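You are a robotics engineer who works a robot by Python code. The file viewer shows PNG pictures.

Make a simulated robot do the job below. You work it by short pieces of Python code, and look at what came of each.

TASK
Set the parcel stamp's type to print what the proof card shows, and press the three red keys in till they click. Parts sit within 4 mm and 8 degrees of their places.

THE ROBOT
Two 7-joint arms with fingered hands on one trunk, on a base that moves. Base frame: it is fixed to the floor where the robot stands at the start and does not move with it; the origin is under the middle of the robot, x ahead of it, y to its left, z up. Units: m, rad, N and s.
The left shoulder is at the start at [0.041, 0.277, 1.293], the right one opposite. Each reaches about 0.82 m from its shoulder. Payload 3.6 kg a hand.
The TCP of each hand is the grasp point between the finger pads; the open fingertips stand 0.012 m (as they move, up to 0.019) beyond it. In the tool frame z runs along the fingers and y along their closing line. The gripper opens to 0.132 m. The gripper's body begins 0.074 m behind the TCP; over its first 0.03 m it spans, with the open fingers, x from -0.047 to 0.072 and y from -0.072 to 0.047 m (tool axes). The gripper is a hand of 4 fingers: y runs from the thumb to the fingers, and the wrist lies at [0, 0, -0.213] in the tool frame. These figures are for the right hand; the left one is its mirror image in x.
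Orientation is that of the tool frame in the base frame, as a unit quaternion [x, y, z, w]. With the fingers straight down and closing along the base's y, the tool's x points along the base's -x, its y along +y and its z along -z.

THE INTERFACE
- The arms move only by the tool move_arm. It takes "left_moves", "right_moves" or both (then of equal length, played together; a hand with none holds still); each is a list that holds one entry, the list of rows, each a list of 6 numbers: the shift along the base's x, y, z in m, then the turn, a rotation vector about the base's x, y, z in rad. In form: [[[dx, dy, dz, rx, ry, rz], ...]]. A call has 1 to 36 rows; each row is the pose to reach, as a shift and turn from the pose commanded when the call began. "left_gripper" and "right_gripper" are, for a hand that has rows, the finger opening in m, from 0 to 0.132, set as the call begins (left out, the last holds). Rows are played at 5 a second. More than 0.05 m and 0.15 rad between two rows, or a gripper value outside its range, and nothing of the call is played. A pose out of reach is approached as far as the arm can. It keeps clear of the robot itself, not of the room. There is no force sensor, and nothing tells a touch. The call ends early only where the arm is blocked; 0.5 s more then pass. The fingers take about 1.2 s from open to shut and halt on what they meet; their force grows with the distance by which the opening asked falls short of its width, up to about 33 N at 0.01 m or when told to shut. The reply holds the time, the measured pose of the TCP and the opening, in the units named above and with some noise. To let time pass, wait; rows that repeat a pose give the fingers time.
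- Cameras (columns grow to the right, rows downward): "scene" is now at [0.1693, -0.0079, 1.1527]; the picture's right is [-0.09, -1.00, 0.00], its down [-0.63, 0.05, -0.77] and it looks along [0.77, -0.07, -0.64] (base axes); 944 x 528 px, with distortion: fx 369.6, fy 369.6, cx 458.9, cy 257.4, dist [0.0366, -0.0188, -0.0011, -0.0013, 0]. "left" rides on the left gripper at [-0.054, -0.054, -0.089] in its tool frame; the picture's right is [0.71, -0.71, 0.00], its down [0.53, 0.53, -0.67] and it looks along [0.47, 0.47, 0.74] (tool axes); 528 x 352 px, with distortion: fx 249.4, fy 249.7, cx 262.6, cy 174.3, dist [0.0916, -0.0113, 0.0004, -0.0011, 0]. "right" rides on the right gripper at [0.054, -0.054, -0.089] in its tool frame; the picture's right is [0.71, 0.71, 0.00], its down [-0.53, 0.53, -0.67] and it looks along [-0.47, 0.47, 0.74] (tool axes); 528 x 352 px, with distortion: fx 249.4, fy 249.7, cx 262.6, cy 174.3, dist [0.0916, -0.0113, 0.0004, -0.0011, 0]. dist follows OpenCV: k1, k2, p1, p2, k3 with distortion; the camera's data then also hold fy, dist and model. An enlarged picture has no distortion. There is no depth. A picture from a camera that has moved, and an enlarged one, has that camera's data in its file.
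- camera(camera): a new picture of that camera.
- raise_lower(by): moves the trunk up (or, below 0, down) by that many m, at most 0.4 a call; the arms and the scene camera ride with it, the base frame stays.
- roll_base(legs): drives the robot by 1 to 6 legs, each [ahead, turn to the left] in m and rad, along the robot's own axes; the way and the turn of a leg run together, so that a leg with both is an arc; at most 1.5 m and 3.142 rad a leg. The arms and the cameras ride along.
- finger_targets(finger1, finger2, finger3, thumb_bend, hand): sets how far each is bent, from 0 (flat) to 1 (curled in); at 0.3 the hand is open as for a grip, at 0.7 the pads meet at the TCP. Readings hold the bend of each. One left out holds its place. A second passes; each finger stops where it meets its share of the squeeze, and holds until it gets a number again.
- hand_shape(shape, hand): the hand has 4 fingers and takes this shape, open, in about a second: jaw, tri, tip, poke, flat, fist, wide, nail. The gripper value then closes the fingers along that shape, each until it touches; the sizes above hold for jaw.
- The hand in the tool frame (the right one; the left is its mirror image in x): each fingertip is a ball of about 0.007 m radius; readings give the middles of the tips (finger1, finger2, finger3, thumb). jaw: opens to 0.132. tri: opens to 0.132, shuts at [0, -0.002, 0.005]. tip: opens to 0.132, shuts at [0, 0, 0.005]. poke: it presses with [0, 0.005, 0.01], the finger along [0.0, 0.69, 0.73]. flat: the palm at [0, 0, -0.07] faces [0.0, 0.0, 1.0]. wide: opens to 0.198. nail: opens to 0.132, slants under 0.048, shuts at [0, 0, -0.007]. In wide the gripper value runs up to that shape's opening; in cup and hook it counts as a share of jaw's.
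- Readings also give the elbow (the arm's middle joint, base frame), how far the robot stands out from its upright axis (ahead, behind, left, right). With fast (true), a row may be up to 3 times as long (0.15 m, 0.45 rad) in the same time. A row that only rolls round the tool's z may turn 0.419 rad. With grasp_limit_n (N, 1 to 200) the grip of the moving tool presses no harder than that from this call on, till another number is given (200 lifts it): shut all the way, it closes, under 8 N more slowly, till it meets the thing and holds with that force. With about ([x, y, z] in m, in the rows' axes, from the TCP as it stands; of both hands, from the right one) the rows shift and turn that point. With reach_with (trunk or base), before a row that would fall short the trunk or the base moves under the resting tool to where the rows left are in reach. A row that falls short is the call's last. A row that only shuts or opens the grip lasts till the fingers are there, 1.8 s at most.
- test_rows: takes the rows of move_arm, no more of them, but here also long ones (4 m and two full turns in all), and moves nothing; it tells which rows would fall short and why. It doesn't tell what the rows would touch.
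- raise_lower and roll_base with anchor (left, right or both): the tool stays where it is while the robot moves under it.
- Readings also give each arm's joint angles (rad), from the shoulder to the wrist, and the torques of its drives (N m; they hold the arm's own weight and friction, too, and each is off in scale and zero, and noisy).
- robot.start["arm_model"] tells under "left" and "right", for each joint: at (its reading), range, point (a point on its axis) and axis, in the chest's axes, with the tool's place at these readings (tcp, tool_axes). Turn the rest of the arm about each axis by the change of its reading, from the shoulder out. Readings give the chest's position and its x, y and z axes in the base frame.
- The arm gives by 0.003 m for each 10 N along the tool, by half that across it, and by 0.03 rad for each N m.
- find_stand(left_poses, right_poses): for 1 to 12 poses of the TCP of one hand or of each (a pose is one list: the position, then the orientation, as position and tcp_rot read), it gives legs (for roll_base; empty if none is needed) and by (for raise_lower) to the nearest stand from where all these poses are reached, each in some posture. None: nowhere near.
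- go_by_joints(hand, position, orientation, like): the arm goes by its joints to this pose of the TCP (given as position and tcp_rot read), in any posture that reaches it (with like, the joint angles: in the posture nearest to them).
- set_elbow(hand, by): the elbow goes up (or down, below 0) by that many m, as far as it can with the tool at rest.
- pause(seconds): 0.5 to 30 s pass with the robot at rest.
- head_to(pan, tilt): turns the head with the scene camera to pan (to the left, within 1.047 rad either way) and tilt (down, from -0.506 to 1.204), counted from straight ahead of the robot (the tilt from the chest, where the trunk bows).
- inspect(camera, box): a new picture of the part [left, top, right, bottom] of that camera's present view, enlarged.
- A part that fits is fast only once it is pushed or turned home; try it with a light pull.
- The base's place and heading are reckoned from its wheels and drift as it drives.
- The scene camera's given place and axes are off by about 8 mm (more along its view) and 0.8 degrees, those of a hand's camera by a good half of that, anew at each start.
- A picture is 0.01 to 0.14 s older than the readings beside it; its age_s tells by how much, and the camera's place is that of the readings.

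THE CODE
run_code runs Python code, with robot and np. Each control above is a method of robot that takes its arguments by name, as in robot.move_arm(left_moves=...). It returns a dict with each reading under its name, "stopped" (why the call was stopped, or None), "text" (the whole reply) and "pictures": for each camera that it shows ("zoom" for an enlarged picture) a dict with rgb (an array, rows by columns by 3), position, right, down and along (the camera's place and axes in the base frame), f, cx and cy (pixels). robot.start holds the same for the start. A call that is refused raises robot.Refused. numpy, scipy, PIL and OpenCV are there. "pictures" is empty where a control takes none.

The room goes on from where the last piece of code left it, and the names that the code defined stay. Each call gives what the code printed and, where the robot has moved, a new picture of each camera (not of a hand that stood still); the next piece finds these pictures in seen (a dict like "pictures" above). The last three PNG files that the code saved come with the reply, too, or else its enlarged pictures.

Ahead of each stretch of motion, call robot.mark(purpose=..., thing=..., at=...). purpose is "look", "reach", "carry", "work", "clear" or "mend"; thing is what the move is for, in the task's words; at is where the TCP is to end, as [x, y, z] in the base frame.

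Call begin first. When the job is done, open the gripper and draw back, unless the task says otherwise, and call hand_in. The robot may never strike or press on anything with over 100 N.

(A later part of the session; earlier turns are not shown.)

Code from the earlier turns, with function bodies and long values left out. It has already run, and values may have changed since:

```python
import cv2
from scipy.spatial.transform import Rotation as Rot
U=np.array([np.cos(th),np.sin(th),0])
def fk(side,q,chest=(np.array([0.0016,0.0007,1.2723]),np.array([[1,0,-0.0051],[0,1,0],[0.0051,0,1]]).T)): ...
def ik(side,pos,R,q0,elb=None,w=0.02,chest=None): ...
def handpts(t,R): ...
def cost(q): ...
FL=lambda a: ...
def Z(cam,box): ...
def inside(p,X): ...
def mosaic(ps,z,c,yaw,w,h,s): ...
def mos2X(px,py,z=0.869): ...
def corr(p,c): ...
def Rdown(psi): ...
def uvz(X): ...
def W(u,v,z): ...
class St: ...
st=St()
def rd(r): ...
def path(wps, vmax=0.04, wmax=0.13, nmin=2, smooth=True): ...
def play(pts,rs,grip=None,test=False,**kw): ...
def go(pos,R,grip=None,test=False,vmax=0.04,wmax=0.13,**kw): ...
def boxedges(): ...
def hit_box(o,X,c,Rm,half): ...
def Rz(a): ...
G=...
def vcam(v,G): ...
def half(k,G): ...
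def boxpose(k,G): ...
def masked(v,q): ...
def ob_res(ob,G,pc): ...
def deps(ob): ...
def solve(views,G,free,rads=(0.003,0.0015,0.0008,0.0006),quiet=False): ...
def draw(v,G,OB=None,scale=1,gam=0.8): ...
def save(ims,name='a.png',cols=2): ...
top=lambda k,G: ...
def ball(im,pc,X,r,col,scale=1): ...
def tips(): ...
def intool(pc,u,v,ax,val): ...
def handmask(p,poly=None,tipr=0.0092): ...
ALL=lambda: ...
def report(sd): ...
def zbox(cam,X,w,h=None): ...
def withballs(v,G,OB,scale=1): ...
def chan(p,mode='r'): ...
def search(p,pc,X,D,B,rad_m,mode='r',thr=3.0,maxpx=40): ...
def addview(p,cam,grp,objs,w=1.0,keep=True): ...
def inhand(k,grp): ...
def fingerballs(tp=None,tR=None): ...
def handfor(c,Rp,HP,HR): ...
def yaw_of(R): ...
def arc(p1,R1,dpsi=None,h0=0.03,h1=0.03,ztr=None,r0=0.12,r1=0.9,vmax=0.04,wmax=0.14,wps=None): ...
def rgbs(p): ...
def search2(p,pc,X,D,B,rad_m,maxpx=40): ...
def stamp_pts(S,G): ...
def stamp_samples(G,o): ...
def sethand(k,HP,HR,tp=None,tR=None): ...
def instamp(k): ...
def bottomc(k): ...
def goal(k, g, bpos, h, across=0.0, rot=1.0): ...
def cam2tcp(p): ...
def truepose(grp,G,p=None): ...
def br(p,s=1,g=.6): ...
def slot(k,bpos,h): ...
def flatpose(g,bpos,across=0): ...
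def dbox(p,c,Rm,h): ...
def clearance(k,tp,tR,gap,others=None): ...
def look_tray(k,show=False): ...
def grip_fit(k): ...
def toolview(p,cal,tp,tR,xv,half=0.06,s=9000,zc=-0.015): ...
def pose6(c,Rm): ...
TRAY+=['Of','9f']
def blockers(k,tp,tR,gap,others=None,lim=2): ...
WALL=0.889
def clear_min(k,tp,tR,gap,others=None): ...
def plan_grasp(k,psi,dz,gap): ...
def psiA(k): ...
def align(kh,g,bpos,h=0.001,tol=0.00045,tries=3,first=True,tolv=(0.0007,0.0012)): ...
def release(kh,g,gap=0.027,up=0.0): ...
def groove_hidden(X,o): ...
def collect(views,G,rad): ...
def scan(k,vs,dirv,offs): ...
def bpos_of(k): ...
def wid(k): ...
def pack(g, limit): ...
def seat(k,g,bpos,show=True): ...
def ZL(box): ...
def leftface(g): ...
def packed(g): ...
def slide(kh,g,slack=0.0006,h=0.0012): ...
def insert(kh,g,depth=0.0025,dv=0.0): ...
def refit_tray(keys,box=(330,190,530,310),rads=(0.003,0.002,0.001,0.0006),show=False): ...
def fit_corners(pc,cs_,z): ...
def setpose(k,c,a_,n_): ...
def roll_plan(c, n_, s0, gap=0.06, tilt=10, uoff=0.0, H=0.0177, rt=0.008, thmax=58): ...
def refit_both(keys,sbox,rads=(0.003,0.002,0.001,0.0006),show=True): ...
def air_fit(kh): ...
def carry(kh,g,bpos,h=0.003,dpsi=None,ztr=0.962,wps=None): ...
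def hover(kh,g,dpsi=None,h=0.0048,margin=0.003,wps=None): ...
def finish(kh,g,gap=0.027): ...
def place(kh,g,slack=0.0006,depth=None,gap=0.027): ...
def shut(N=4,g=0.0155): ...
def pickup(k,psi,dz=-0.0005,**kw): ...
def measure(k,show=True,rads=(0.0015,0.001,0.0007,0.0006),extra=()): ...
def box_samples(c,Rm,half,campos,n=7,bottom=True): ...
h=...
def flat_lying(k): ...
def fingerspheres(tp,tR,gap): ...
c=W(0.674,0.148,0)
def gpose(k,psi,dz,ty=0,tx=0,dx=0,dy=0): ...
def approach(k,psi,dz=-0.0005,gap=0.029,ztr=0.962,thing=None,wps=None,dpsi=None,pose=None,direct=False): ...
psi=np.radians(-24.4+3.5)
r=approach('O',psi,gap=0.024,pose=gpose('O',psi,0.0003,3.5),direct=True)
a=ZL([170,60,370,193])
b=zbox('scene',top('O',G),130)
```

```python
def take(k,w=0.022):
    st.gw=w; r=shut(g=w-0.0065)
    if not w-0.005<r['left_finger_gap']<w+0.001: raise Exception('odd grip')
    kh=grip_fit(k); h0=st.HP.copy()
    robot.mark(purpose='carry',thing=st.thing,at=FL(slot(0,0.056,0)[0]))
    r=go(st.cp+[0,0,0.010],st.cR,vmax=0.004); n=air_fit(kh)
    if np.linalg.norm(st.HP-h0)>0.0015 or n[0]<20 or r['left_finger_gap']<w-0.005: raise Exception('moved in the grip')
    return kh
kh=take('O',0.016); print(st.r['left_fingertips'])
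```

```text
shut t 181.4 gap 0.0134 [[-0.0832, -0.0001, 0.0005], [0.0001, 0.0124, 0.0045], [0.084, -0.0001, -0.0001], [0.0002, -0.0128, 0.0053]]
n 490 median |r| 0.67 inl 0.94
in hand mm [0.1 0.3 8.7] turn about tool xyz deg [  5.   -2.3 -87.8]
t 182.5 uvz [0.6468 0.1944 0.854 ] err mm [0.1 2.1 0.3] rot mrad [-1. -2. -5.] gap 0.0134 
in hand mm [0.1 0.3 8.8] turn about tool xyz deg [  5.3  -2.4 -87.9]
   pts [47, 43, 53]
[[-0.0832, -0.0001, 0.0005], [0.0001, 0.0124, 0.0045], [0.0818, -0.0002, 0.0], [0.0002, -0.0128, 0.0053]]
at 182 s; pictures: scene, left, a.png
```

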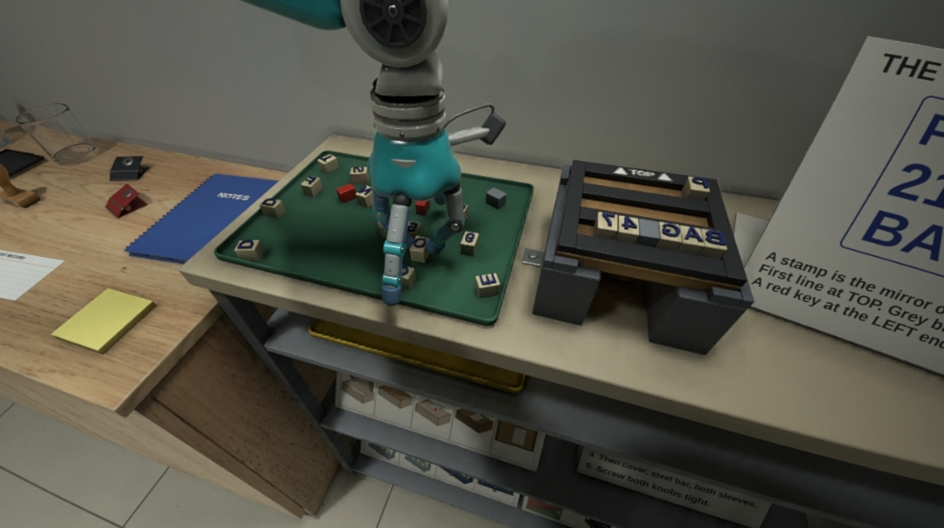

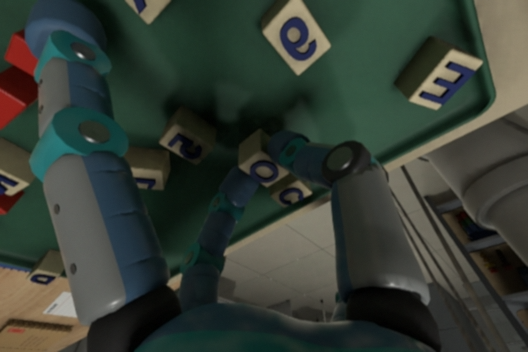

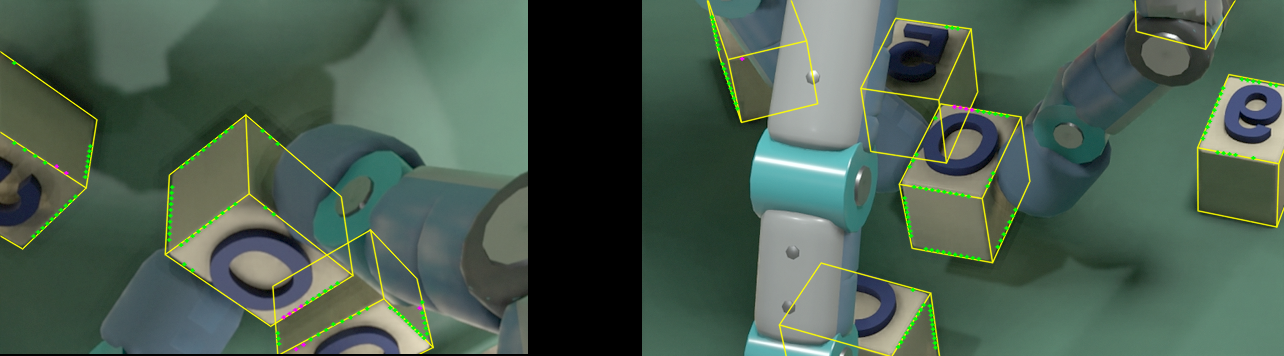

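```python
print('piece z in tool',np.round(st.HR.apply([0,0,1]),3))
def hover(kh,g,dpsi=None,h=0.0048,margin=0.003,wps=None,b=None):
    if b is None: b=min(leftface(g)+wid(kh)/2+margin,G['sdim'][0]+0.004)
    r=carry(kh,g,b,h=h,dpsi=dpsi,wps=wps); T=r['left_fingertips']; print('   gap',r['left_finger_gap'],T[1],T[3],'q7',r['left_joint angles'][6])
    if r['left_finger_gap']<st.gw-0.0055: raise Exception('lost')
    st.vl=np.array([.001,.001,-.001,0,.0,.0007]); st.last=measure(kh,rads=(0.0025,0.0015,0.001,0.0006)); print('   true-cmd',np.round(uvz(truepose(st.gl,G)[0]-st.cp)*1e3,1))
    if sum(len(o['r']) for o in st.OB if o['k']==kh)<60: raise Exception('poor fit')
def tips_in_stamp():
    tp,tR=truepose(st.gl,G); x=G['stamp']; Rs=Rz(x[2])
    for n,t in zip(('f1','f2','f3','th'),st.r['left_fingertips']):
        l=Rs.T@(tp+tR.apply(t)-np.array([x[0],x[1],x[3]])); print('  ',n,'across %.1f b %.1f centre over ribs %.1f'%(l[0]*1e3,(l[1]+G['sdim'][0]/2)*1e3,l[2]*1e3))
c,Rp=slot(1,0.056,0.0048); p1,R1=handfor(c,Rp,st.HP,st.HR); print(uvz(p1),np.degrees(yaw_of(R1)),uvz(R1.apply([0,0,1])),[uvz(p1+R1.apply(t)) for t in st.r['left_fingertips']])
hover(kh,1,b=0.056); tips_in_stamp()
```

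```text
piece z in tool [ 0.085  0.034 -0.996]
[ 0.7279 -0.0168  0.9358] -22.691052091028002 [-0.0855  0.0322 -0.9958] [array([ 0.8107, -0.0148,  0.9282]), array([ 0.7271, -0.0043,  0.9317]), array([ 0.6464, -0.0191,  0.9427]), array([ 0.7275, -0.0294,  0.9301])]
t 186.1 uvz [ 0.7285 -0.0155  0.9354] err mm [ 0.6  1.3 -0.4] rot mrad [-6. -2.  0.] gap 0.014 
   gap 0.014 [-0.0002, 0.0138, 0.0051] [-0.0001, -0.012, 0.0039] q7 -0.468
in hand mm [-0.3  0.4  8.4] turn about tool xyz deg [  7.6  -0.8 -88.1]
Oh groove 1 bottom centre: across -0.10, from right end 56.40, over ribs 4.30 mm; tilt(u,v),yaw deg [-2.8 -0.5  0.2]
   pts [56, 57, 51, 55] inl 0.94 stamp pts [29, 30, 101, 130, 71]
   true-cmd [-0.6  0.8 -0.9]
   f1 across 122.9 b 58.9 centre over ribs 13.7
   f2 across 39.4 b 70.1 centre over ribs 16.5
   f3 across -41.4 b 53.3 centre over ribs 28.1
   th across 40.2 b 44.3 centre over ribs 17.0
at 186 s; pictures: scene, left, a.png
```

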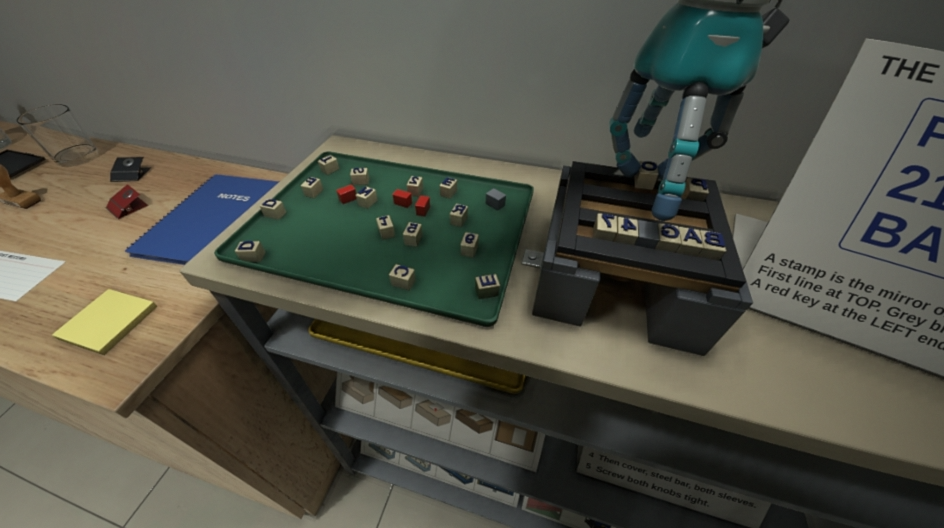

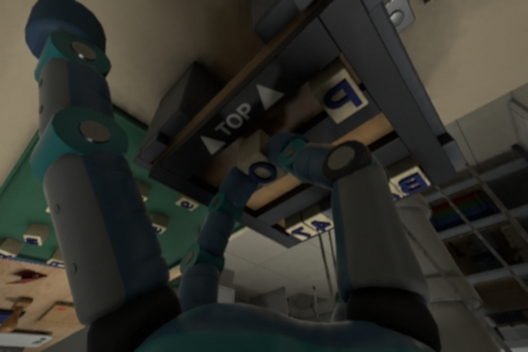

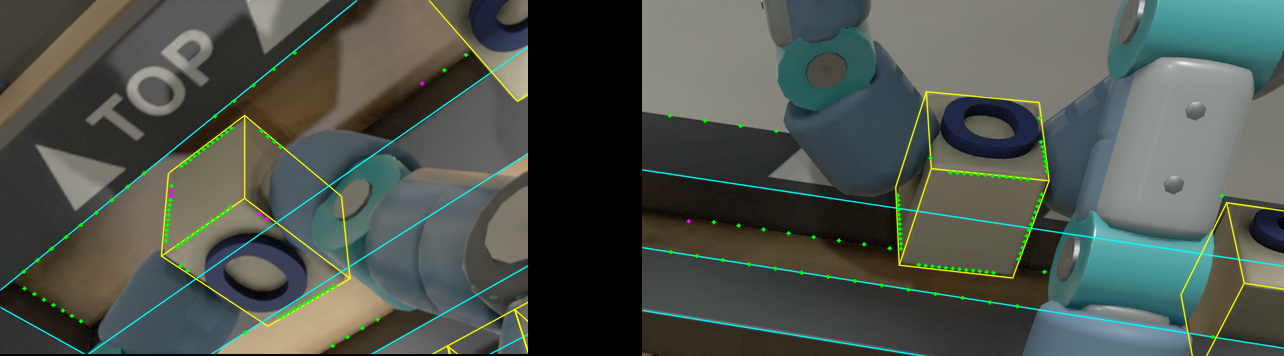

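```python
p,R=goal(kh,1,0.0564,-0.0038,rot=0.8); p0=st.cp.copy(); R0=st.cR
lat=p-p0; lat[2]=0; dz=np.array([0,0,p[2]-p0[2]])
play([p0+lat+dz*0.35,p0+lat+dz*0.7,p0+lat+dz],[R]*3); st.last=measure(kh); tips_in_stamp()
```

```text
t 187.1 uvz [ 0.728  -0.0172  0.9285] err mm [-0.1  0.3  0.8] rot mrad [ 1.  4. -3.] gap 0.0137 
in hand mm [-0.1  0.3  8.6] turn about tool xyz deg [  6.2  -1.7 -88.1]
Oh groove 1 bottom centre: across -0.49, from right end 55.68, over ribs -2.67 mm; tilt(u,v),yaw deg [ 1.5  0.3 -0.2]
   pts [40, 42, 40, 42] inl 0.9 stamp pts [35, 34, 92, 121, 81]
   f1 across 122.9 b 57.2 centre over ribs 6.2
   f2 across 39.2 b 68.2 centre over ribs 10.5
   f3 across -41.3 b 51.7 centre over ribs 22.0
   th across 39.9 b 42.4 centre over ribs 8.2
at 187 s; pictures: scene, left, a.png
```

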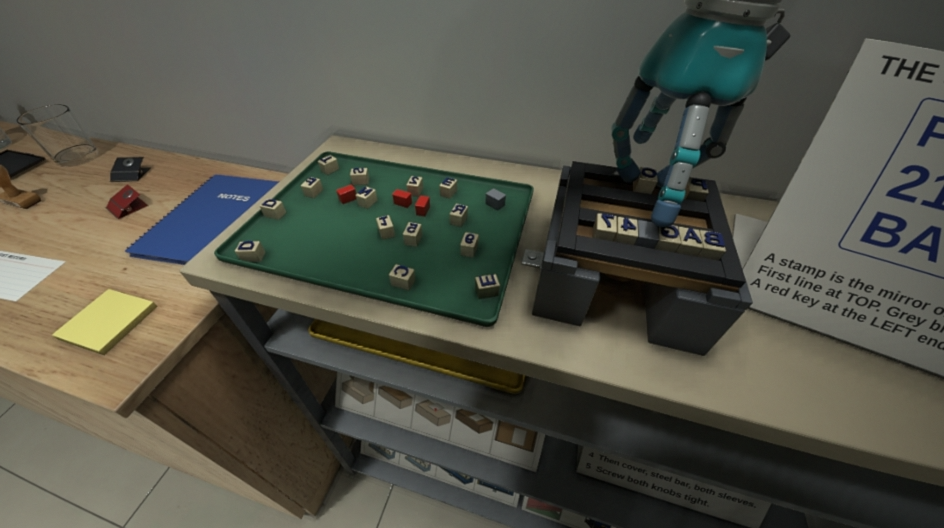

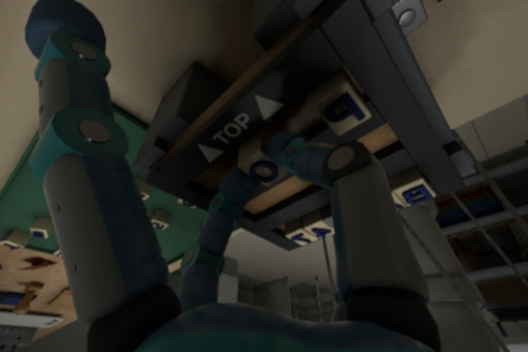

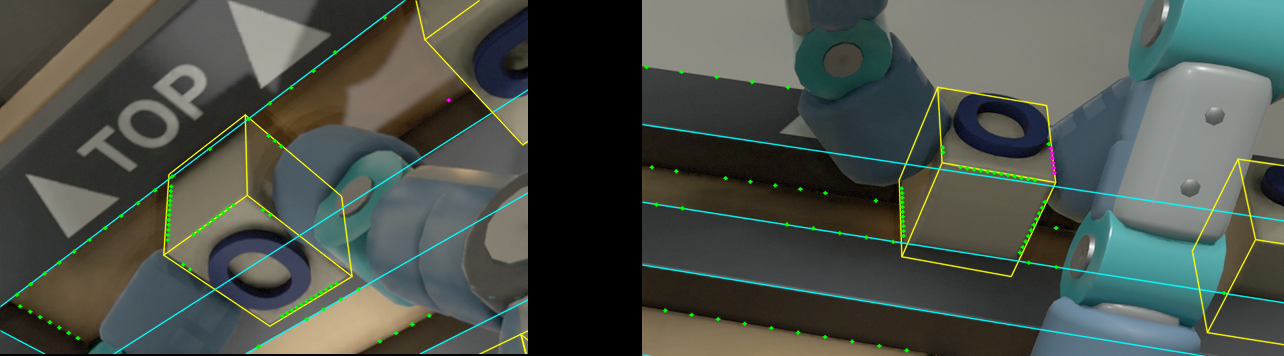

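```python
res=release(kh,1,gap=0.023); st.gw=0.022
s=zbox('scene',top('S',G),40); c=Z('scene',[850,80,944,200])
save([br(s,1),br(c,1)],'b.png')
```

```text
open t 188.4 0.0238 [[-0.0957, 0.0, -0.0074], [0.0003, 0.0176, 0.0046], [0.0941, 0.0, -0.0068], [0.0, -0.0174, 0.0051]]
Oz groove 1 bottom centre: across -0.29, from right end 56.20, over ribs -7.28 mm; tilt(u,v),yaw deg [-0.6 -0.4  0.1]
   pts [49, 0, 49, 0]
at 188 s; pictures: scene, left, a.png, b.png
```

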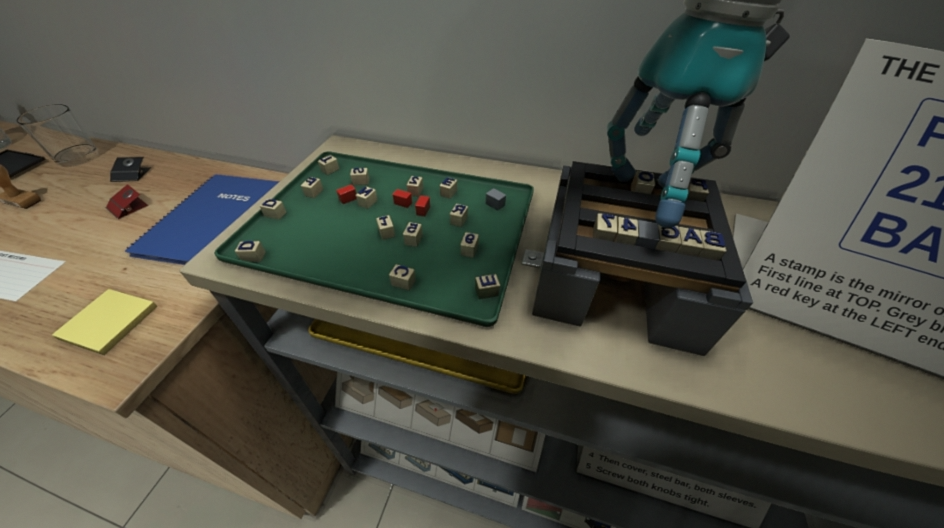

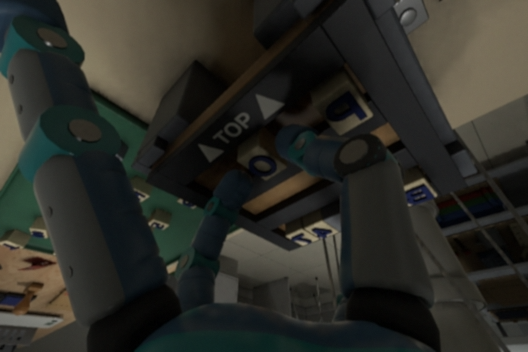

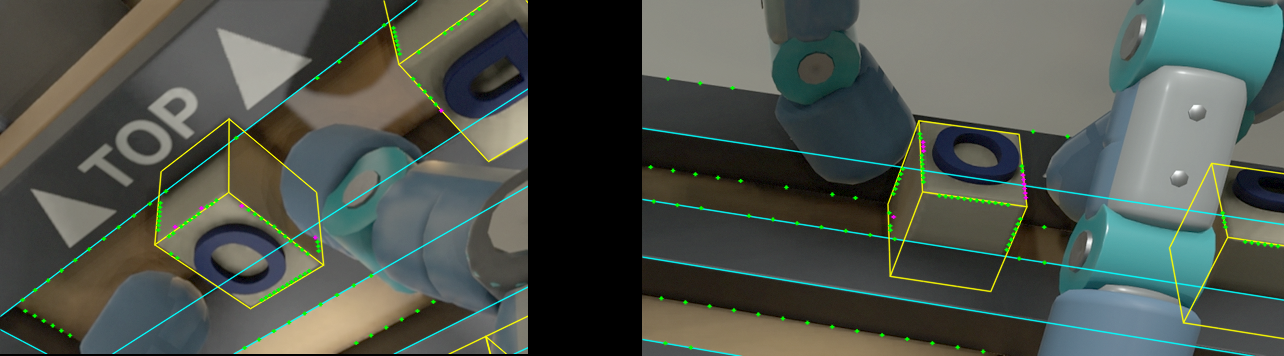

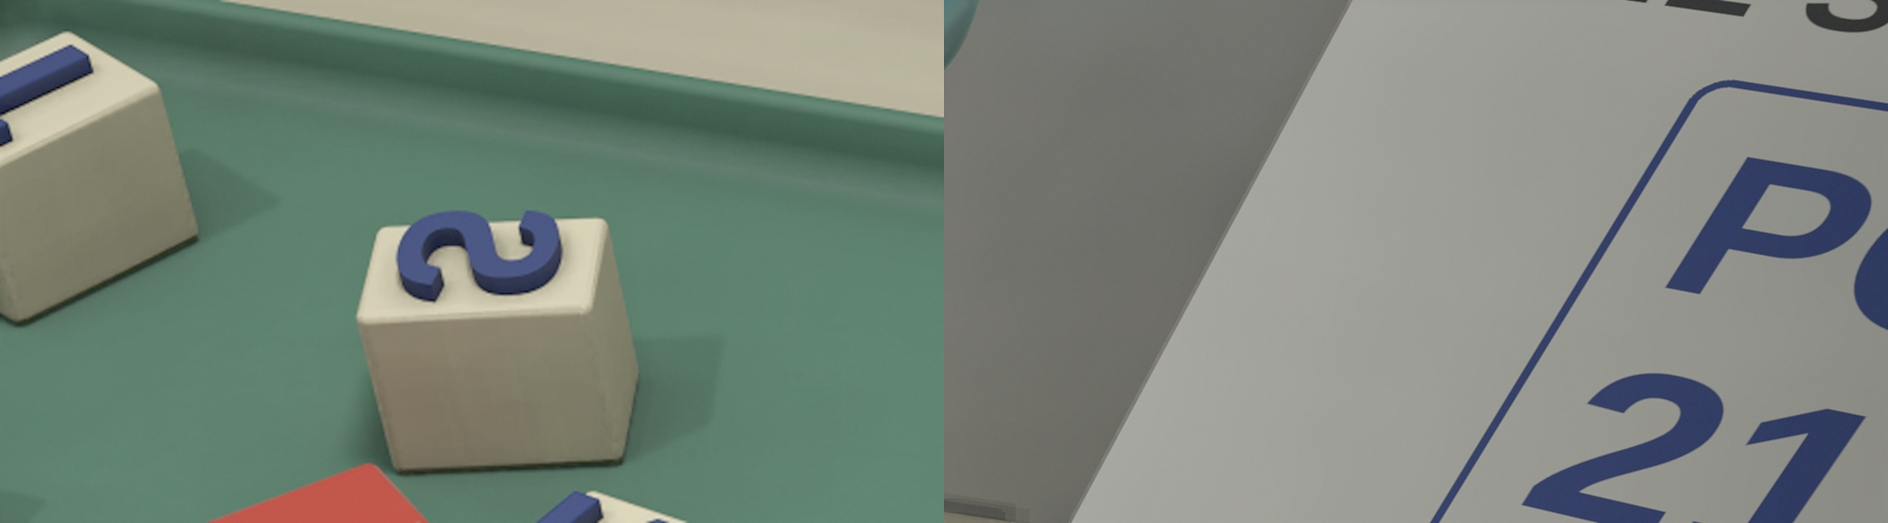

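```python
def projp(p,X):
    d=np.asarray(X)-np.array(p['position']); z=d@np.array(p['along']); return np.stack([p['cx']+p['f']*(d@np.array(p['right']))/z,p['cy']+p['f']*(d@np.array(p['down']))/z],-1)
def rect(p,c,yaw,half=(0.016,0.016),res=0.00005):
    ex=np.array([np.cos(yaw),np.sin(yaw),0]); ey=np.array([-np.sin(yaw),np.cos(yaw),0])
    a=np.arange(half[0],-half[0],-res); b=np.arange(half[1],-half[1],-res)
    X=c+a[:,None,None]*ex+b[None,:,None]*ey; q=projp(p,X).astype(np.float32)
    return cv2.remap(p['rgb'],q[...,0],q[...,1],cv2.INTER_CUBIC)
ims=[rect(zbox('scene',top('S',G),40),top('S',G)+[0,0,0.0018],G['p_S'][2],half=(0.018,0.018)).astype(float) for i in range(3)]
im=np.mean(ims,0).astype(np.uint8)
m=(im[...,2].astype(int)-im[...,0]>35)&(im[...,2]>115)
ys,xs=np.nonzero(m); print(ys.min(),ys.max(),xs.min(),xs.max()); h=ys.max()-ys.min()
for nm,sel in (('upper',ys<ys.min()+0.42*h),('lower',ys>ys.max()-0.42*h)): print(nm,np.percentile(xs[sel],[0.3,99.7]))
save([im,(np.dstack([m]*3)*255).astype(np.uint8)],'b.png')
import subprocess; print(subprocess.run('fc-list | head -20; find / -name "*.ttf" 2>/dev/null | head',shell=True,capture_output=True,text=True).stdout) if False else None
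```

```text
Traceback (most recent call last):
  File "code102", line 11, in <module>
    ys,xs=np.nonzero(m); print(ys.min(),ys.max(),xs.min(),xs.max()); h=ys.max()-ys.min()
                               ~~~~~~^^
ValueError: zero-size array to reduction operation minimum which has no identity
at 188 s; pictures: 608_zoom.png, 610_zoom.png, 612_zoom.png
```

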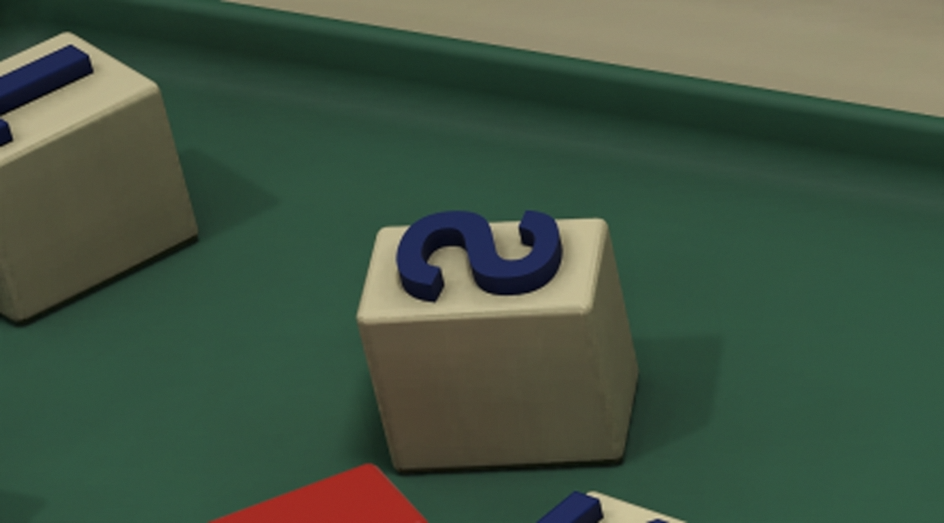

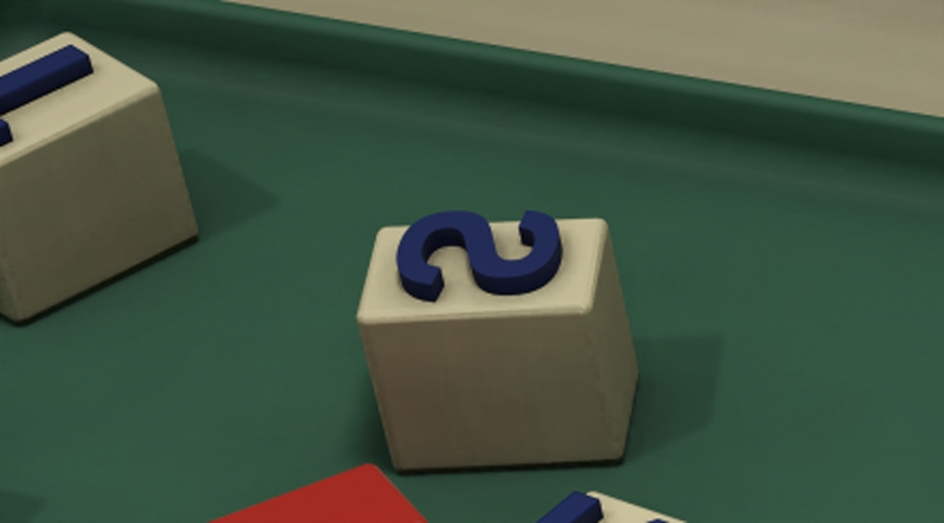

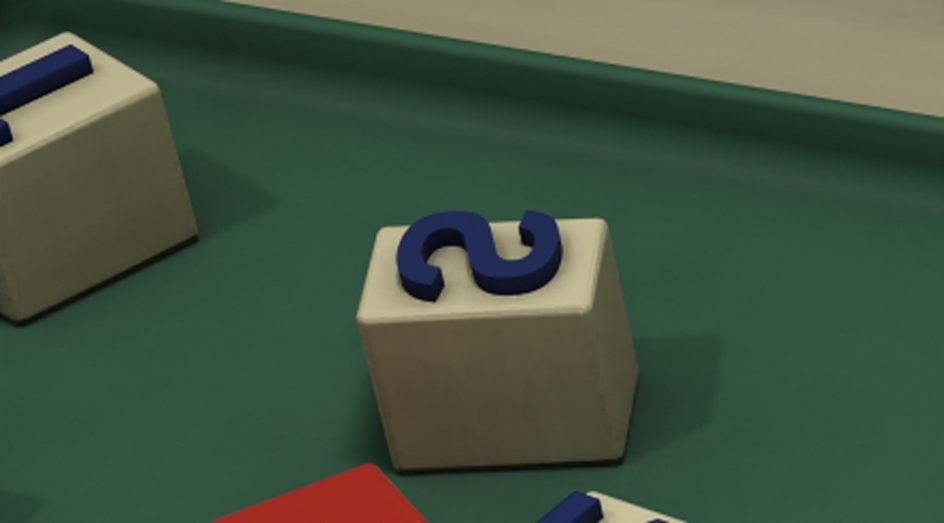

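```python
m=(im[...,2].astype(int)-im[...,0]>35)&(im[...,2]>72)
ys,xs=np.nonzero(m); print(ys.min(),ys.max(),xs.min(),xs.max()); h=ys.max()-ys.min()
for nm,sel in (('upper',ys<ys.min()+0.42*h),('lower',ys>ys.max()-0.42*h)): print(nm,np.percentile(xs[sel],[0.3,99.7]))
save([br({'rgb':im}),(np.dstack([m]*3)*255).astype(np.uint8)],'b.png')
```

```text
Traceback (most recent call last):
  File "code103", line 2, in <module>
    ys,xs=np.nonzero(m); print(ys.min(),ys.max(),xs.min(),xs.max()); h=ys.max()-ys.min()
                               ~~~~~~^^
ValueError: zero-size array to reduction operation minimum which has no identity
at 188 s; pictures: none, as the robot has not moved
```

```python
def backp(p,px,z):
    d=np.array(p['along'])+np.array(p['right'])*(px[0]-p['cx'])/p['f']+np.array(p['down'])*(px[1]-p['cy'])/p['f']; o=np.array(p['position']); return o+d*(z-o[2])/d[2]
ps=[zbox('scene',top('S',G),40) for i in range(3)]
print(ps[0]['rgb'][225,450],ps[0]['rgb'][290,510],ps[0]['cx'],ps[0]['f'])
c=backp(ps[0],(479,252),0.8455)
im=np.mean([rect(p,c,G['p_S'][2],half=(0.014,0.014)).astype(float) for p in ps],0).astype(np.uint8)
m=(im[...,2].astype(int)-im[...,0]>35)&(im[...,2]>72)
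ys,xs=np.nonzero(m); print(ys.min(),ys.max(),xs.min(),xs.max()); h=ys.max()-ys.min()
for nm,sel in (('upper',ys<ys.min()+0.42*h),('lower',ys>ys.max()-0.42*h)): print(nm,np.percentile(xs[sel],[0.3,99.7]))
save([br({'rgb':im}),(np.dstack([m]*3)*255).astype(np.uint8)],'b.png')
```

```text
[36 47 89] [13 16 36] 1965.7 5507.6
117 433 167 442
upper [172. 440.]
lower [187. 431.]
at 188 s; pictures: b.png
```

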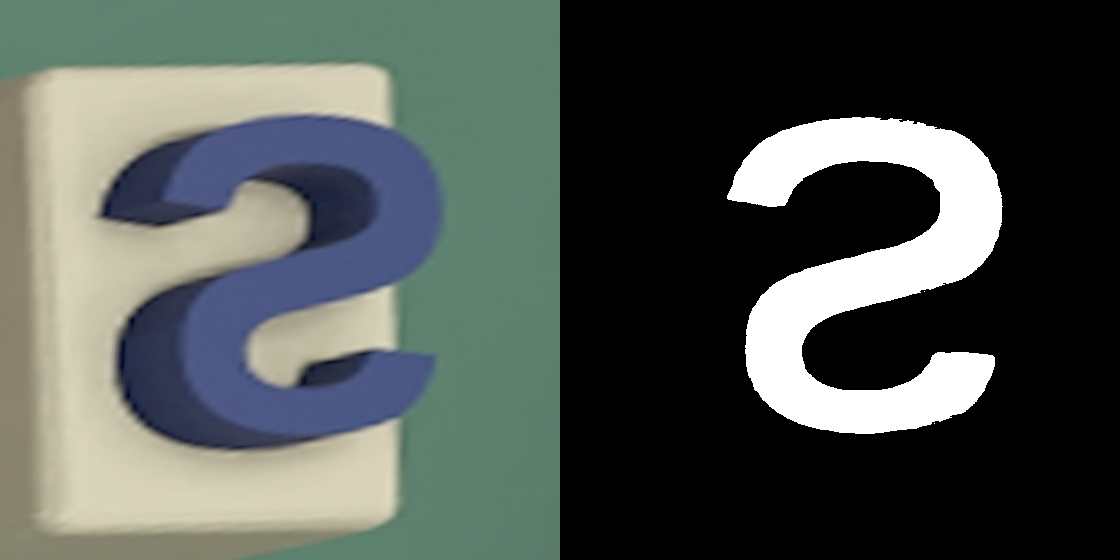

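```python
G['p_S'][2]-=np.pi
def pickup(k,psi,dz=-0.0005,w=0.022,**kw):
    approach(k,psi,dz=dz,**kw)
    if abs(st.goff[0])>0.0022 or abs(st.goff[2])>0.0014 or abs(st.goff[1])>0.0025:
        go(st.cp-st.gR.apply(st.goff)*0.9,st.cR); look_tray(k)
    return take(k,w)
def wrap(a): return (a+np.pi)%(2*np.pi)-np.pi
def psiB(k): return wrap(psiA(k)+np.pi)
print(np.degrees(psiB('S'))); p,R=plan_grasp('S',psiB('S'),-0.0005,0.029); print(clear_min('S',p,R,0.02))
```

```text
-4.275045180751852
grasp S psi -4 (0, 0, 0) ['side-floor 13.1', 'pinch-F 16.3', 'cam-wall 19.4']
(np.float64(0.005600000000000049), ['side-floor 5.6', 'side-N 14.5', 'cam-wall 19.4'])
at 188 s; pictures: none, as the robot has not moved
```

```python
kh=pickup('S',psiB('S')); hover(kh,1); tips_in_stamp()
```

```text
grasp S psi -4 (0, 0, 0) ['side-floor 13.1', 'pinch-F 16.3', 'cam-wall 19.4']
t 191.8 uvz [0.7695 0.3333 0.8636] err mm [-2.2  0.4  0.5] rot mrad [ 0.  0. -5.] gap 0.0305 
n 295 median |r| 1.3 inl 0.64
true-reading mm [ 1.  -1.1  0.1] piece top in tool [-1.5  0.2 20.1]
t 192.8 uvz [0.7704 0.3335 0.8427] err mm [-2.2  0.   0.1] rot mrad [ 0.  0. -5.] gap 0.0305 
n 207 median |r| 0.69 inl 0.78
true-reading mm [ 0.8 -1.7 -1. ] piece top in tool [-0.8  0.9 -1.9]
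   off the plan (tool) mm [ 0.8 -0.9  1.4]
t 193.5 uvz [0.7715 0.3346 0.8446] err mm [-1.6  0.1  0.7] rot mrad [ 0.  0. -5.] gap 0.0305 
n 196 median |r| 0.86 inl 0.78
true-reading mm [ 0.  -1.1 -1.1] piece top in tool [ 0.  -0.7 -0.1]
shut t 195.6 gap 0.0197 [[-0.0858, 0.0002, -0.0006], [-0.0003, 0.0149, 0.0058], [0.0856, -0.0004, -0.0004], [0.0, -0.0159, 0.0043]]
n 484 median |r| 0.68 inl 0.83
in hand mm [ 0.2 -0.3  8.4] turn about tool xyz deg [ 0.3 -2.7 -0.2]
t 196.5 uvz [0.7716 0.335  0.8541] err mm [-1.5  0.5  0.2] rot mrad [ 0.  0. -5.] gap 0.0197 
in hand mm [ 0.2 -0.4  8.4] turn about tool xyz deg [ 0.9 -3.  -0.4]
   pts [44, 41, 27]
t 200.9 uvz [0.7275 0.0027 0.936 ] err mm [ 0.4 -1.   0.6] rot mrad [-2. -0. -3.] gap 0.0192 
   gap 0.0192 [-0.0001, 0.0161, 0.0056] [0.0, -0.0159, 0.0043] q7 1.164
in hand mm [0.1 0.  8.5] turn about tool xyz deg [ 1.5 -1.8 -0.3]
Sh groove 1 bottom centre: across 0.45, from right end 73.72, over ribs 4.28 mm; tilt(u,v),yaw deg [-1.2 -0.8 -0.2]
   pts [53, 42, 45, 40] inl 0.91 stamp pts [29, 42, 67, 147, 78]
   true-cmd [ 0.7 -1.5 -0.4]
   f1 across 40.9 b 160.1 centre over ribs 17.5
   f2 across 24.2 b 74.4 centre over ribs 16.0
   f3 across 40.0 b -11.1 centre over ribs 26.3
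   th across 56.2 b 74.0 centre over ribs 16.9
at 201 s; pictures: scene, left, a.png
```

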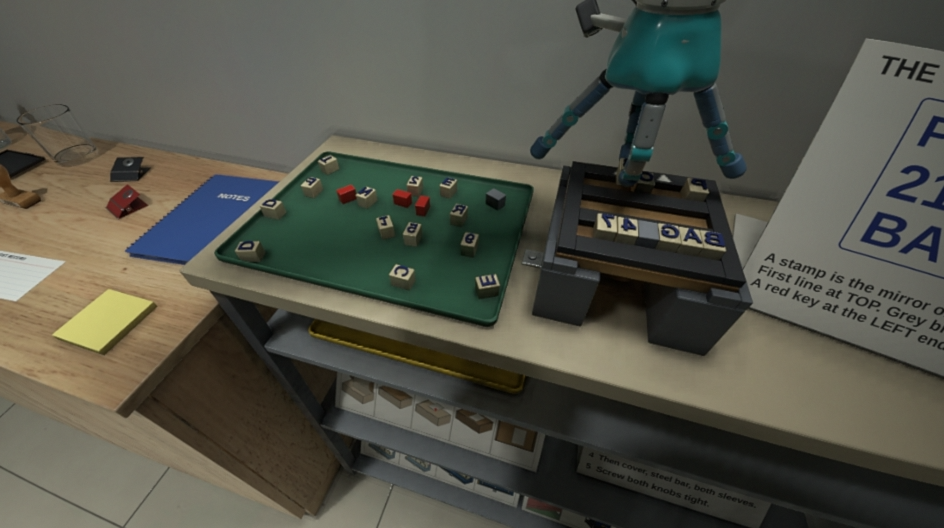

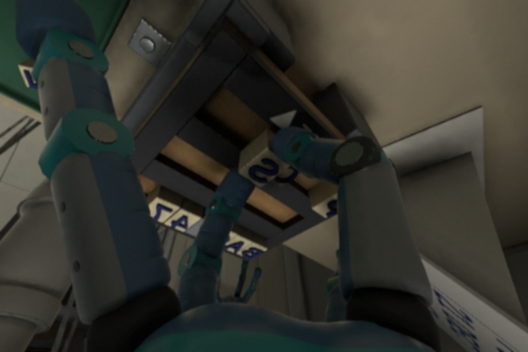

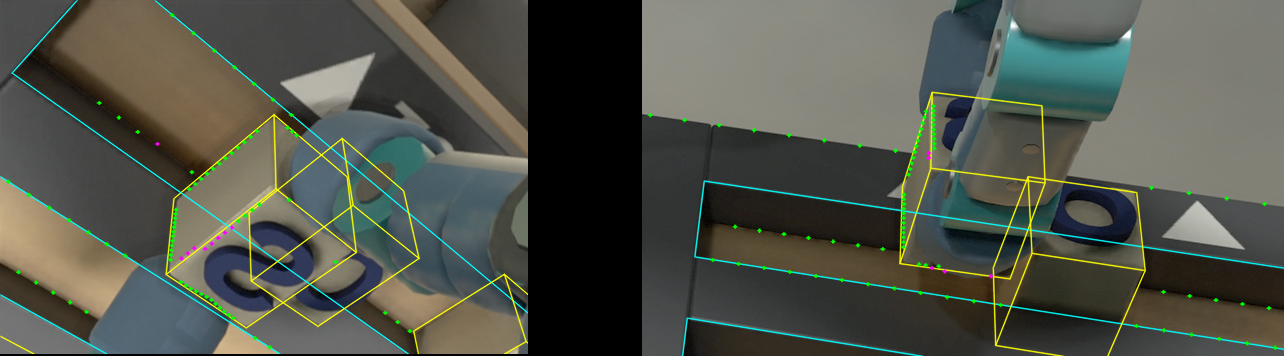

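```python
print(place(kh,1))
```

```text
t 203.2 uvz [ 0.7274 -0.0287  0.9332] err mm [0.9 0.8 0.8] rot mrad [ 1. -3. -6.] gap 0.0191 
in hand mm [0.1 0.1 8.7] turn about tool xyz deg [ 1.9 -2.8 -1. ]
Sh groove 1 bottom centre: across -0.75, from right end 43.85, over ribs 1.71 mm; tilt(u,v),yaw deg [ 1.1 -0.2  0.4]
   pts [55, 47, 45, 44] inl 0.86 stamp pts [22, 30, 63, 150, 60]
CHECK before insert
False
at 203 s; pictures: scene, left, a.png
```

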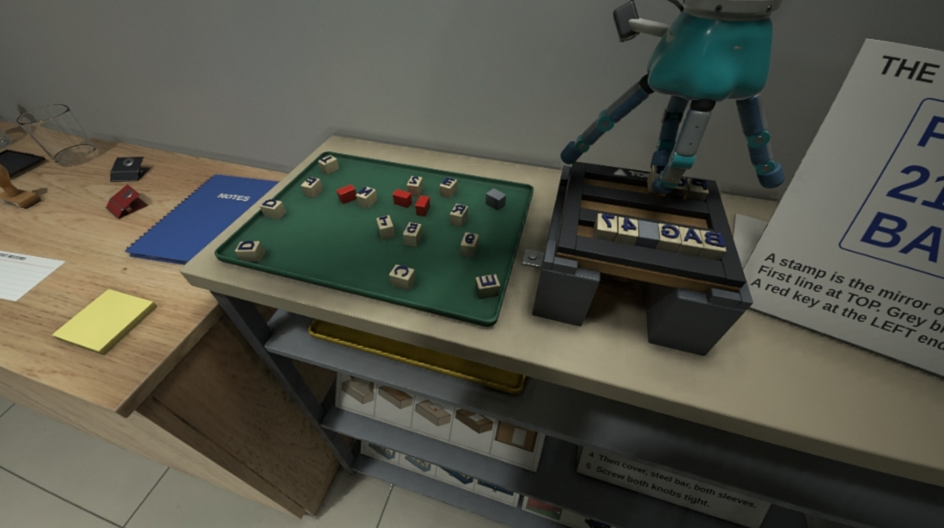

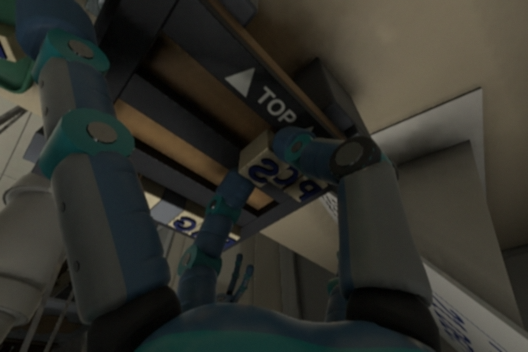

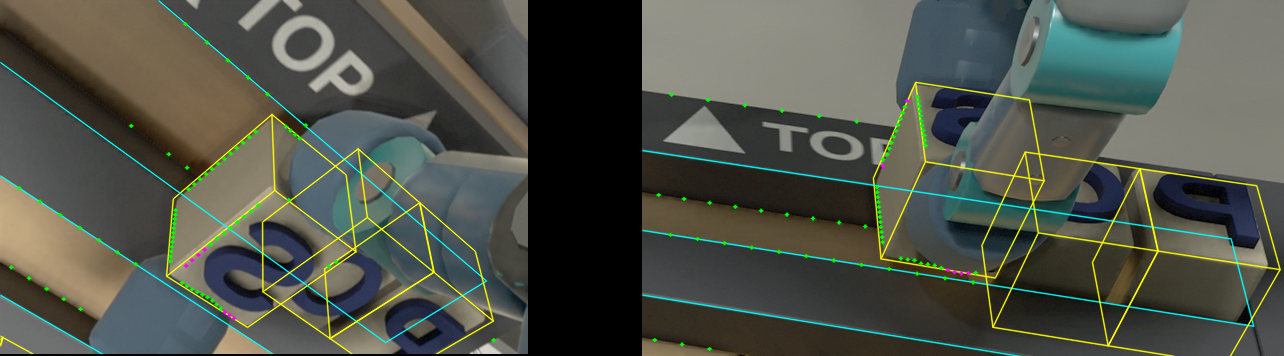

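```python
G['p_Oz']=flatpose(1,0.0277); G['p_Pz']=flatpose(1,0.0098)
insert(kh,1,depth=0.004,dv=0.0); print(finish(kh,1))
```

```text
t 204.2 uvz [ 0.728  -0.0287  0.9268] err mm [0.9 0.9 0.1] rot mrad [ 1. -3. -6.] gap 0.0192 
in hand mm [0.2 0.4 8.7] turn about tool xyz deg [ 1.4 -2.2 -0.4]
Sh groove 1 bottom centre: across -0.31, from right end 42.91, over ribs -3.56 mm; tilt(u,v),yaw deg [ 0.4  0.1 -0. ]
   pts [50, 34, 41, 30] inl 0.92 stamp pts [18, 39, 59, 145, 58]
open t 205.5 0.0259 [[-0.0951, -0.0001, -0.0091], [-0.0005, 0.0196, 0.0053], [0.089, -0.0001, -0.0036], [-0.0004, -0.0194, 0.0055]]
Sz groove 1 bottom centre: across -0.15, from right end 43.04, over ribs -7.35 mm; tilt(u,v),yaw deg [-1.2 -0.1  0.3]
   pts [62, 0, 29, 0]
True
at 205 s; pictures: scene, left, a.png
```

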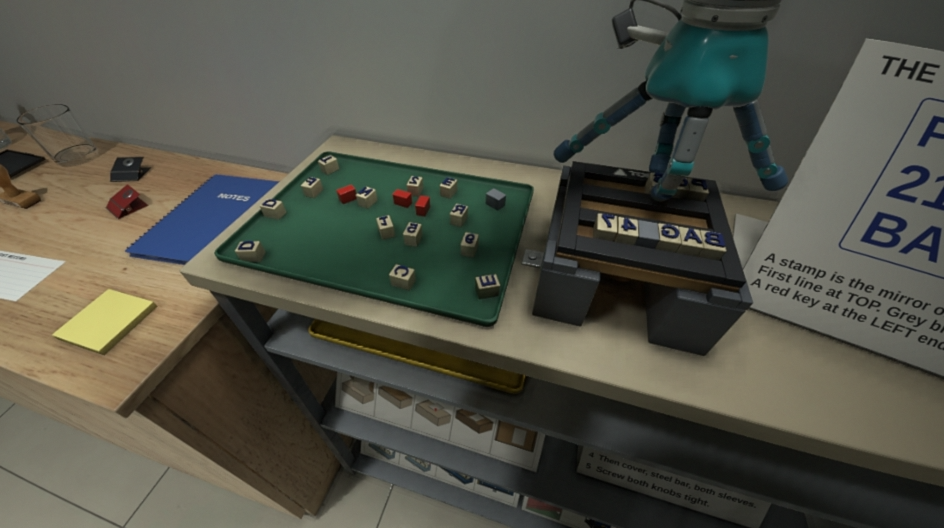

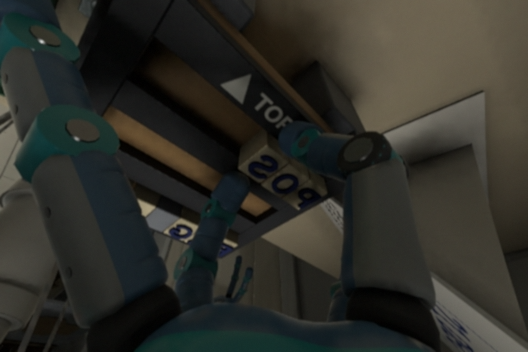

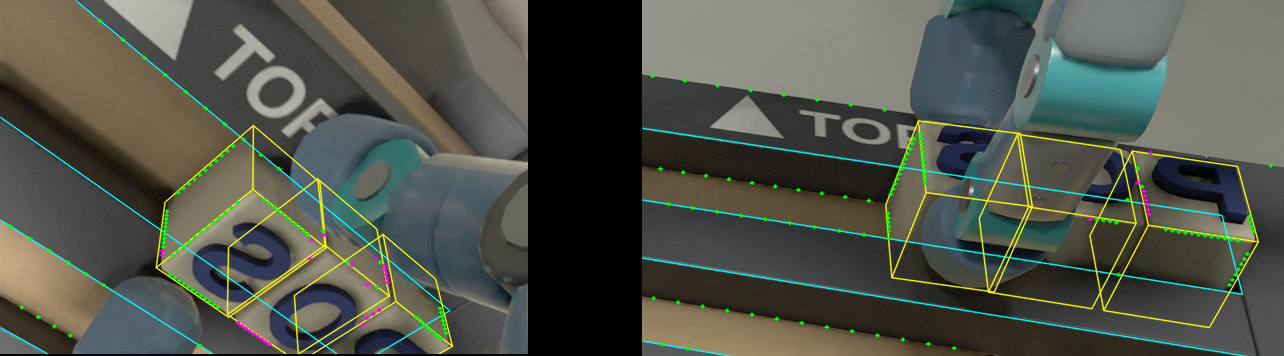

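```python
for psi in (psiA('T'),psiB('T')):
    for tx,ty in ((0,0),(2,0),(-2,0),(0,3),(0,-3),(2,3),(2,-3),(-2,3),(-2,-3)):
        p,R=gpose('T',psi,-0.0005,ty,tx); print(round(np.degrees(psi)),tx,ty,clear_min('T',p,R,0.029)[1],clear_min('T',p,R,0.02)[1])
for k in ('E1','D1'):
    for psi in (psiA(k),psiB(k)):
        p,R=plan_grasp(k,psi,-0.0005,0.029); print('     ',clear_min(k,p,R,0.02)[1])
```

```text
41 0 0 ['side-N 2.5', 'cam-wall 2.7', 'side-K1 11.8'] ['cam-wall 2.7', 'side-N 5.3', 'side-floor 5.6']
41 2 0 ['side-N 2.3', 'cam-wall 6.0', 'side-K1 11.4'] ['side-N 5.2', 'side-floor 5.6', 'cam-wall 6.0']
41 -2 0 ['cam-wall -0.4', 'side-N 2.8', 'side-K1 12.2'] ['cam-wall -0.4', 'side-N 5.4', 'side-floor 5.6']
41 0 3 ['cam-wall 0.5', 'side-N 7.1', 'side-floor 8.2'] ['cam-wall 0.5', 'side-floor 1.3', 'side-N 7.0']
41 0 -3 ['side-N -1.4', 'cam-wall 5.0', 'side-floor 8.2'] ['side-floor 1.3', 'side-N 4.8', 'cam-wall 5.0']
41 2 3 ['cam-wall 3.6', 'side-N 6.8', 'side-floor 8.2'] ['side-floor 1.3', 'cam-wall 3.6', 'side-N 6.9']
41 2 -3 ['side-N -1.7', 'side-floor 8.2', 'cam-wall 8.3'] ['side-floor 1.3', 'side-N 4.8', 'side-K1 6.6']
41 -2 3 ['cam-wall -2.6', 'side-N 7.3', 'side-floor 8.2'] ['cam-wall -2.6', 'side-floor 1.3', 'side-N 7.2']
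41 -2 -3 ['side-N -1.2', 'cam-wall 1.8', 'side-floor 8.2'] ['side-floor 1.3', 'cam-wall 1.8', 'side-N 4.9']
-139 0 0 ['side-N 2.5', 'side-K1 11.8', 'side-floor 13.1'] ['side-N 5.3', 'side-floor 5.6', 'side-K1 6.9']
-139 2 0 ['side-N 2.8', 'side-K1 12.2', 'side-floor 13.1'] ['side-N 5.4', 'side-floor 5.6', 'side-K1 7.1']
-139 -2 0 ['side-N 2.3', 'side-K1 11.4', 'side-floor 13.1'] ['side-N 5.2', 'side-floor 5.6', 'side-K1 6.6']
-139 0 3 ['side-N -1.4', 'side-floor 8.2', 'side-K1 10.1'] ['side-floor 1.3', 'side-N 4.8', 'side-K1 6.7']
-139 0 -3 ['side-N 7.1', 'side-floor 8.2', 'side-K1 14.3'] ['side-floor 1.3', 'side-N 7.0', 'side-K1 8.0']
-139 2 3 ['side-N -1.2', 'side-floor 8.2', 'side-K1 10.4'] ['side-floor 1.3', 'side-N 4.9', 'side-K1 6.8']
-139 2 -3 ['side-N 7.3', 'side-floor 8.2', 'pinch-F 14.7'] ['side-floor 1.3', 'side-N 7.2', 'side-K1 8.3']
-139 -2 3 ['side-N -1.7', 'side-floor 8.2', 'side-K1 9.8'] ['side-floor 1.3', 'side-N 4.8', 'side-K1 6.6']
-139 -2 -3 ['side-N 6.8', 'side-floor 8.2', 'side-K1 13.8'] ['side-floor 1.3', 'side-N 6.9', 'side-K1 7.6']
grasp E1 psi 56 (0, 0, 0) ['pinch-K3 3.6', 'side-g1 8.6', 'side-floor 13.1']
      ['side-g1 -4.3', 'side-floor 5.6', 'pinch-K3 7.2']
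grasp E1 psi -124 (0, 0, 0) ['pinch-K3 3.6', 'side-g1 8.6', 'side-floor 13.1']
      ['side-g1 -4.3', 'side-floor 5.6', 'pinch-K3 7.2']
grasp D1 psi 156 (0, 0, 0) ['side-T 7.0', 'side-D2 11.3', 'side-floor 13.1']
      ['side-D2 5.2', 'side-floor 5.6', 'side-F 11.6']
grasp D1 psi -24 (0, 0, 0) ['side-T 7.0', 'side-D2 11.3', 'side-floor 13.1']
      ['side-D2 5.2', 'side-floor 5.6', 'side-F 11.6']
at 205 s; pictures: none, as the robot has not moved
```

```python
psi=psiA('T'); pose=gpose('T',psi,-0.0005,1.5,3.2); print(clear_min('T',*pose,0.029),clear_min('T',*pose,0.02))
for psi2 in (-20.2,-23,-17):
    p,R=gpose('2',np.radians(psi2),0.0,0); print('2 narrow',psi2,clear_min('2',p,R,0.0245,others=[k for k in TRAY if k!='1'])[1],clear_min('2',p,R,0.014,others=[k for k in TRAY if k!='1'])[1])
# check the wall along the way in
p,R=pose; pts,rs=arc(p+[0,0,0.02],R,ztr=0.962,dpsi=psi-yaw_of(st.cR))
print('wall on way in',np.round([min(WALL-c@U-rr for c,rr,n in fingerspheres(a,b,0.029))*1e3 for a,b in zip(pts,rs)],0))
```

```text
(np.float64(0.0043981507723564964), ['side-N 4.4', 'cam-wall 6.7', 'side-floor 10.6']) (np.float64(0.0034435275179389713), ['side-floor 3.4', 'side-N 5.8', 'cam-wall 6.7'])
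2 narrow -20.2 ['pinch-E1 0.7', 'side-5 12.5', 'pinch-K2 13.3'] ['pinch-E1 5.8', 'side-floor 6.1', 'side-5 10.2']
2 narrow -23 ['pinch-E1 0.5', 'side-floor 13.6', 'pinch-K2 14.3'] ['pinch-E1 5.6', 'side-floor 6.1', 'pinch-K2 13.8']
2 narrow -17 ['pinch-E1 1.1', 'side-5 8.2', 'pinch-K2 12.2'] ['side-5 5.7', 'pinch-E1 6.1', 'side-floor 6.1']
wall on way in [73. 73. 67. 61. 55. 49. 43. 37. 31. 25. 19. 13.  8.  7.  7.  7.  7.]
at 205 s; pictures: none, as the robot has not moved
```

```python
kh=pickup('T',psi,pose=pose); hover(kh,1,dpsi=np.radians(-155),margin=0.004); tips_in_stamp()
```

```text
t 209.3 uvz [0.785  0.3913 0.8629] err mm [-1.3  0.6 -0.2] rot mrad [ 0.  2. -1.] gap 0.0277 
n 132 median |r| 0.62 inl 0.92
true-reading mm [ 0.6 -1.4  0.4] piece top in tool [-1.6  0.6 19.6]
t 210.4 uvz [0.7863 0.3914 0.8441] err mm [-0.6  0.1  1.2] rot mrad [0. 2. 0.] gap 0.0277 
n 91 median |r| 0.81 inl 0.88
true-reading mm [ 0.  -2.3 -1.4] piece top in tool [-1.4  0.4 -1. ]
   off the plan (tool) mm [ 1.5 -0.6  0.5]
shut t 212.5 gap 0.0175 [[-0.085, -0.0001, 0.0002], [0.0, 0.0155, 0.0055], [0.085, -0.0003, -0.0015], [0.0003, -0.0148, 0.0046]]
n 250 median |r| 0.52 inl 0.94
in hand mm [-1.4  0.4  7.2] turn about tool xyz deg [-1.4 -3.3  1.2]
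t 213.4 uvz [0.7865 0.3926 0.8545] err mm [-0.3  1.2  1.6] rot mrad [0. 2. 0.] gap 0.0175 
in hand mm [-1.6  0.3  7.1] turn about tool xyz deg [-1.4 -3.5  0.8]
   pts [47, 43, 47]
t 219.1 uvz [ 0.7255 -0.0069  0.9337] err mm [-1.5  1.1 -0.5] rot mrad [ 2. -2. -4.] gap 0.0175 
   gap 0.0175 [0.0, 0.0155, 0.0055] [0.0003, -0.0148, 0.0046] q7 -1.969
in hand mm [-1.1  0.9  8.2] turn about tool xyz deg [-1.2 -2.2  1.4]
Th groove 1 bottom centre: across 0.32, from right end 64.65, over ribs 3.38 mm; tilt(u,v),yaw deg [ 1.2 -0.1 -0.7]
   pts [49, 38, 48, 37] inl 0.98 stamp pts [21, 31, 83, 139, 34]
   true-cmd [-0.4  0.9 -0.3]
   f1 across 40.4 b -21.0 centre over ribs 16.0
   f2 across 54.7 b 65.6 centre over ribs 14.4
   f3 across 37.5 b 151.0 centre over ribs 26.6
   th across 24.5 b 65.5 centre over ribs 15.9
at 219 s; pictures: scene, left, a.png
```

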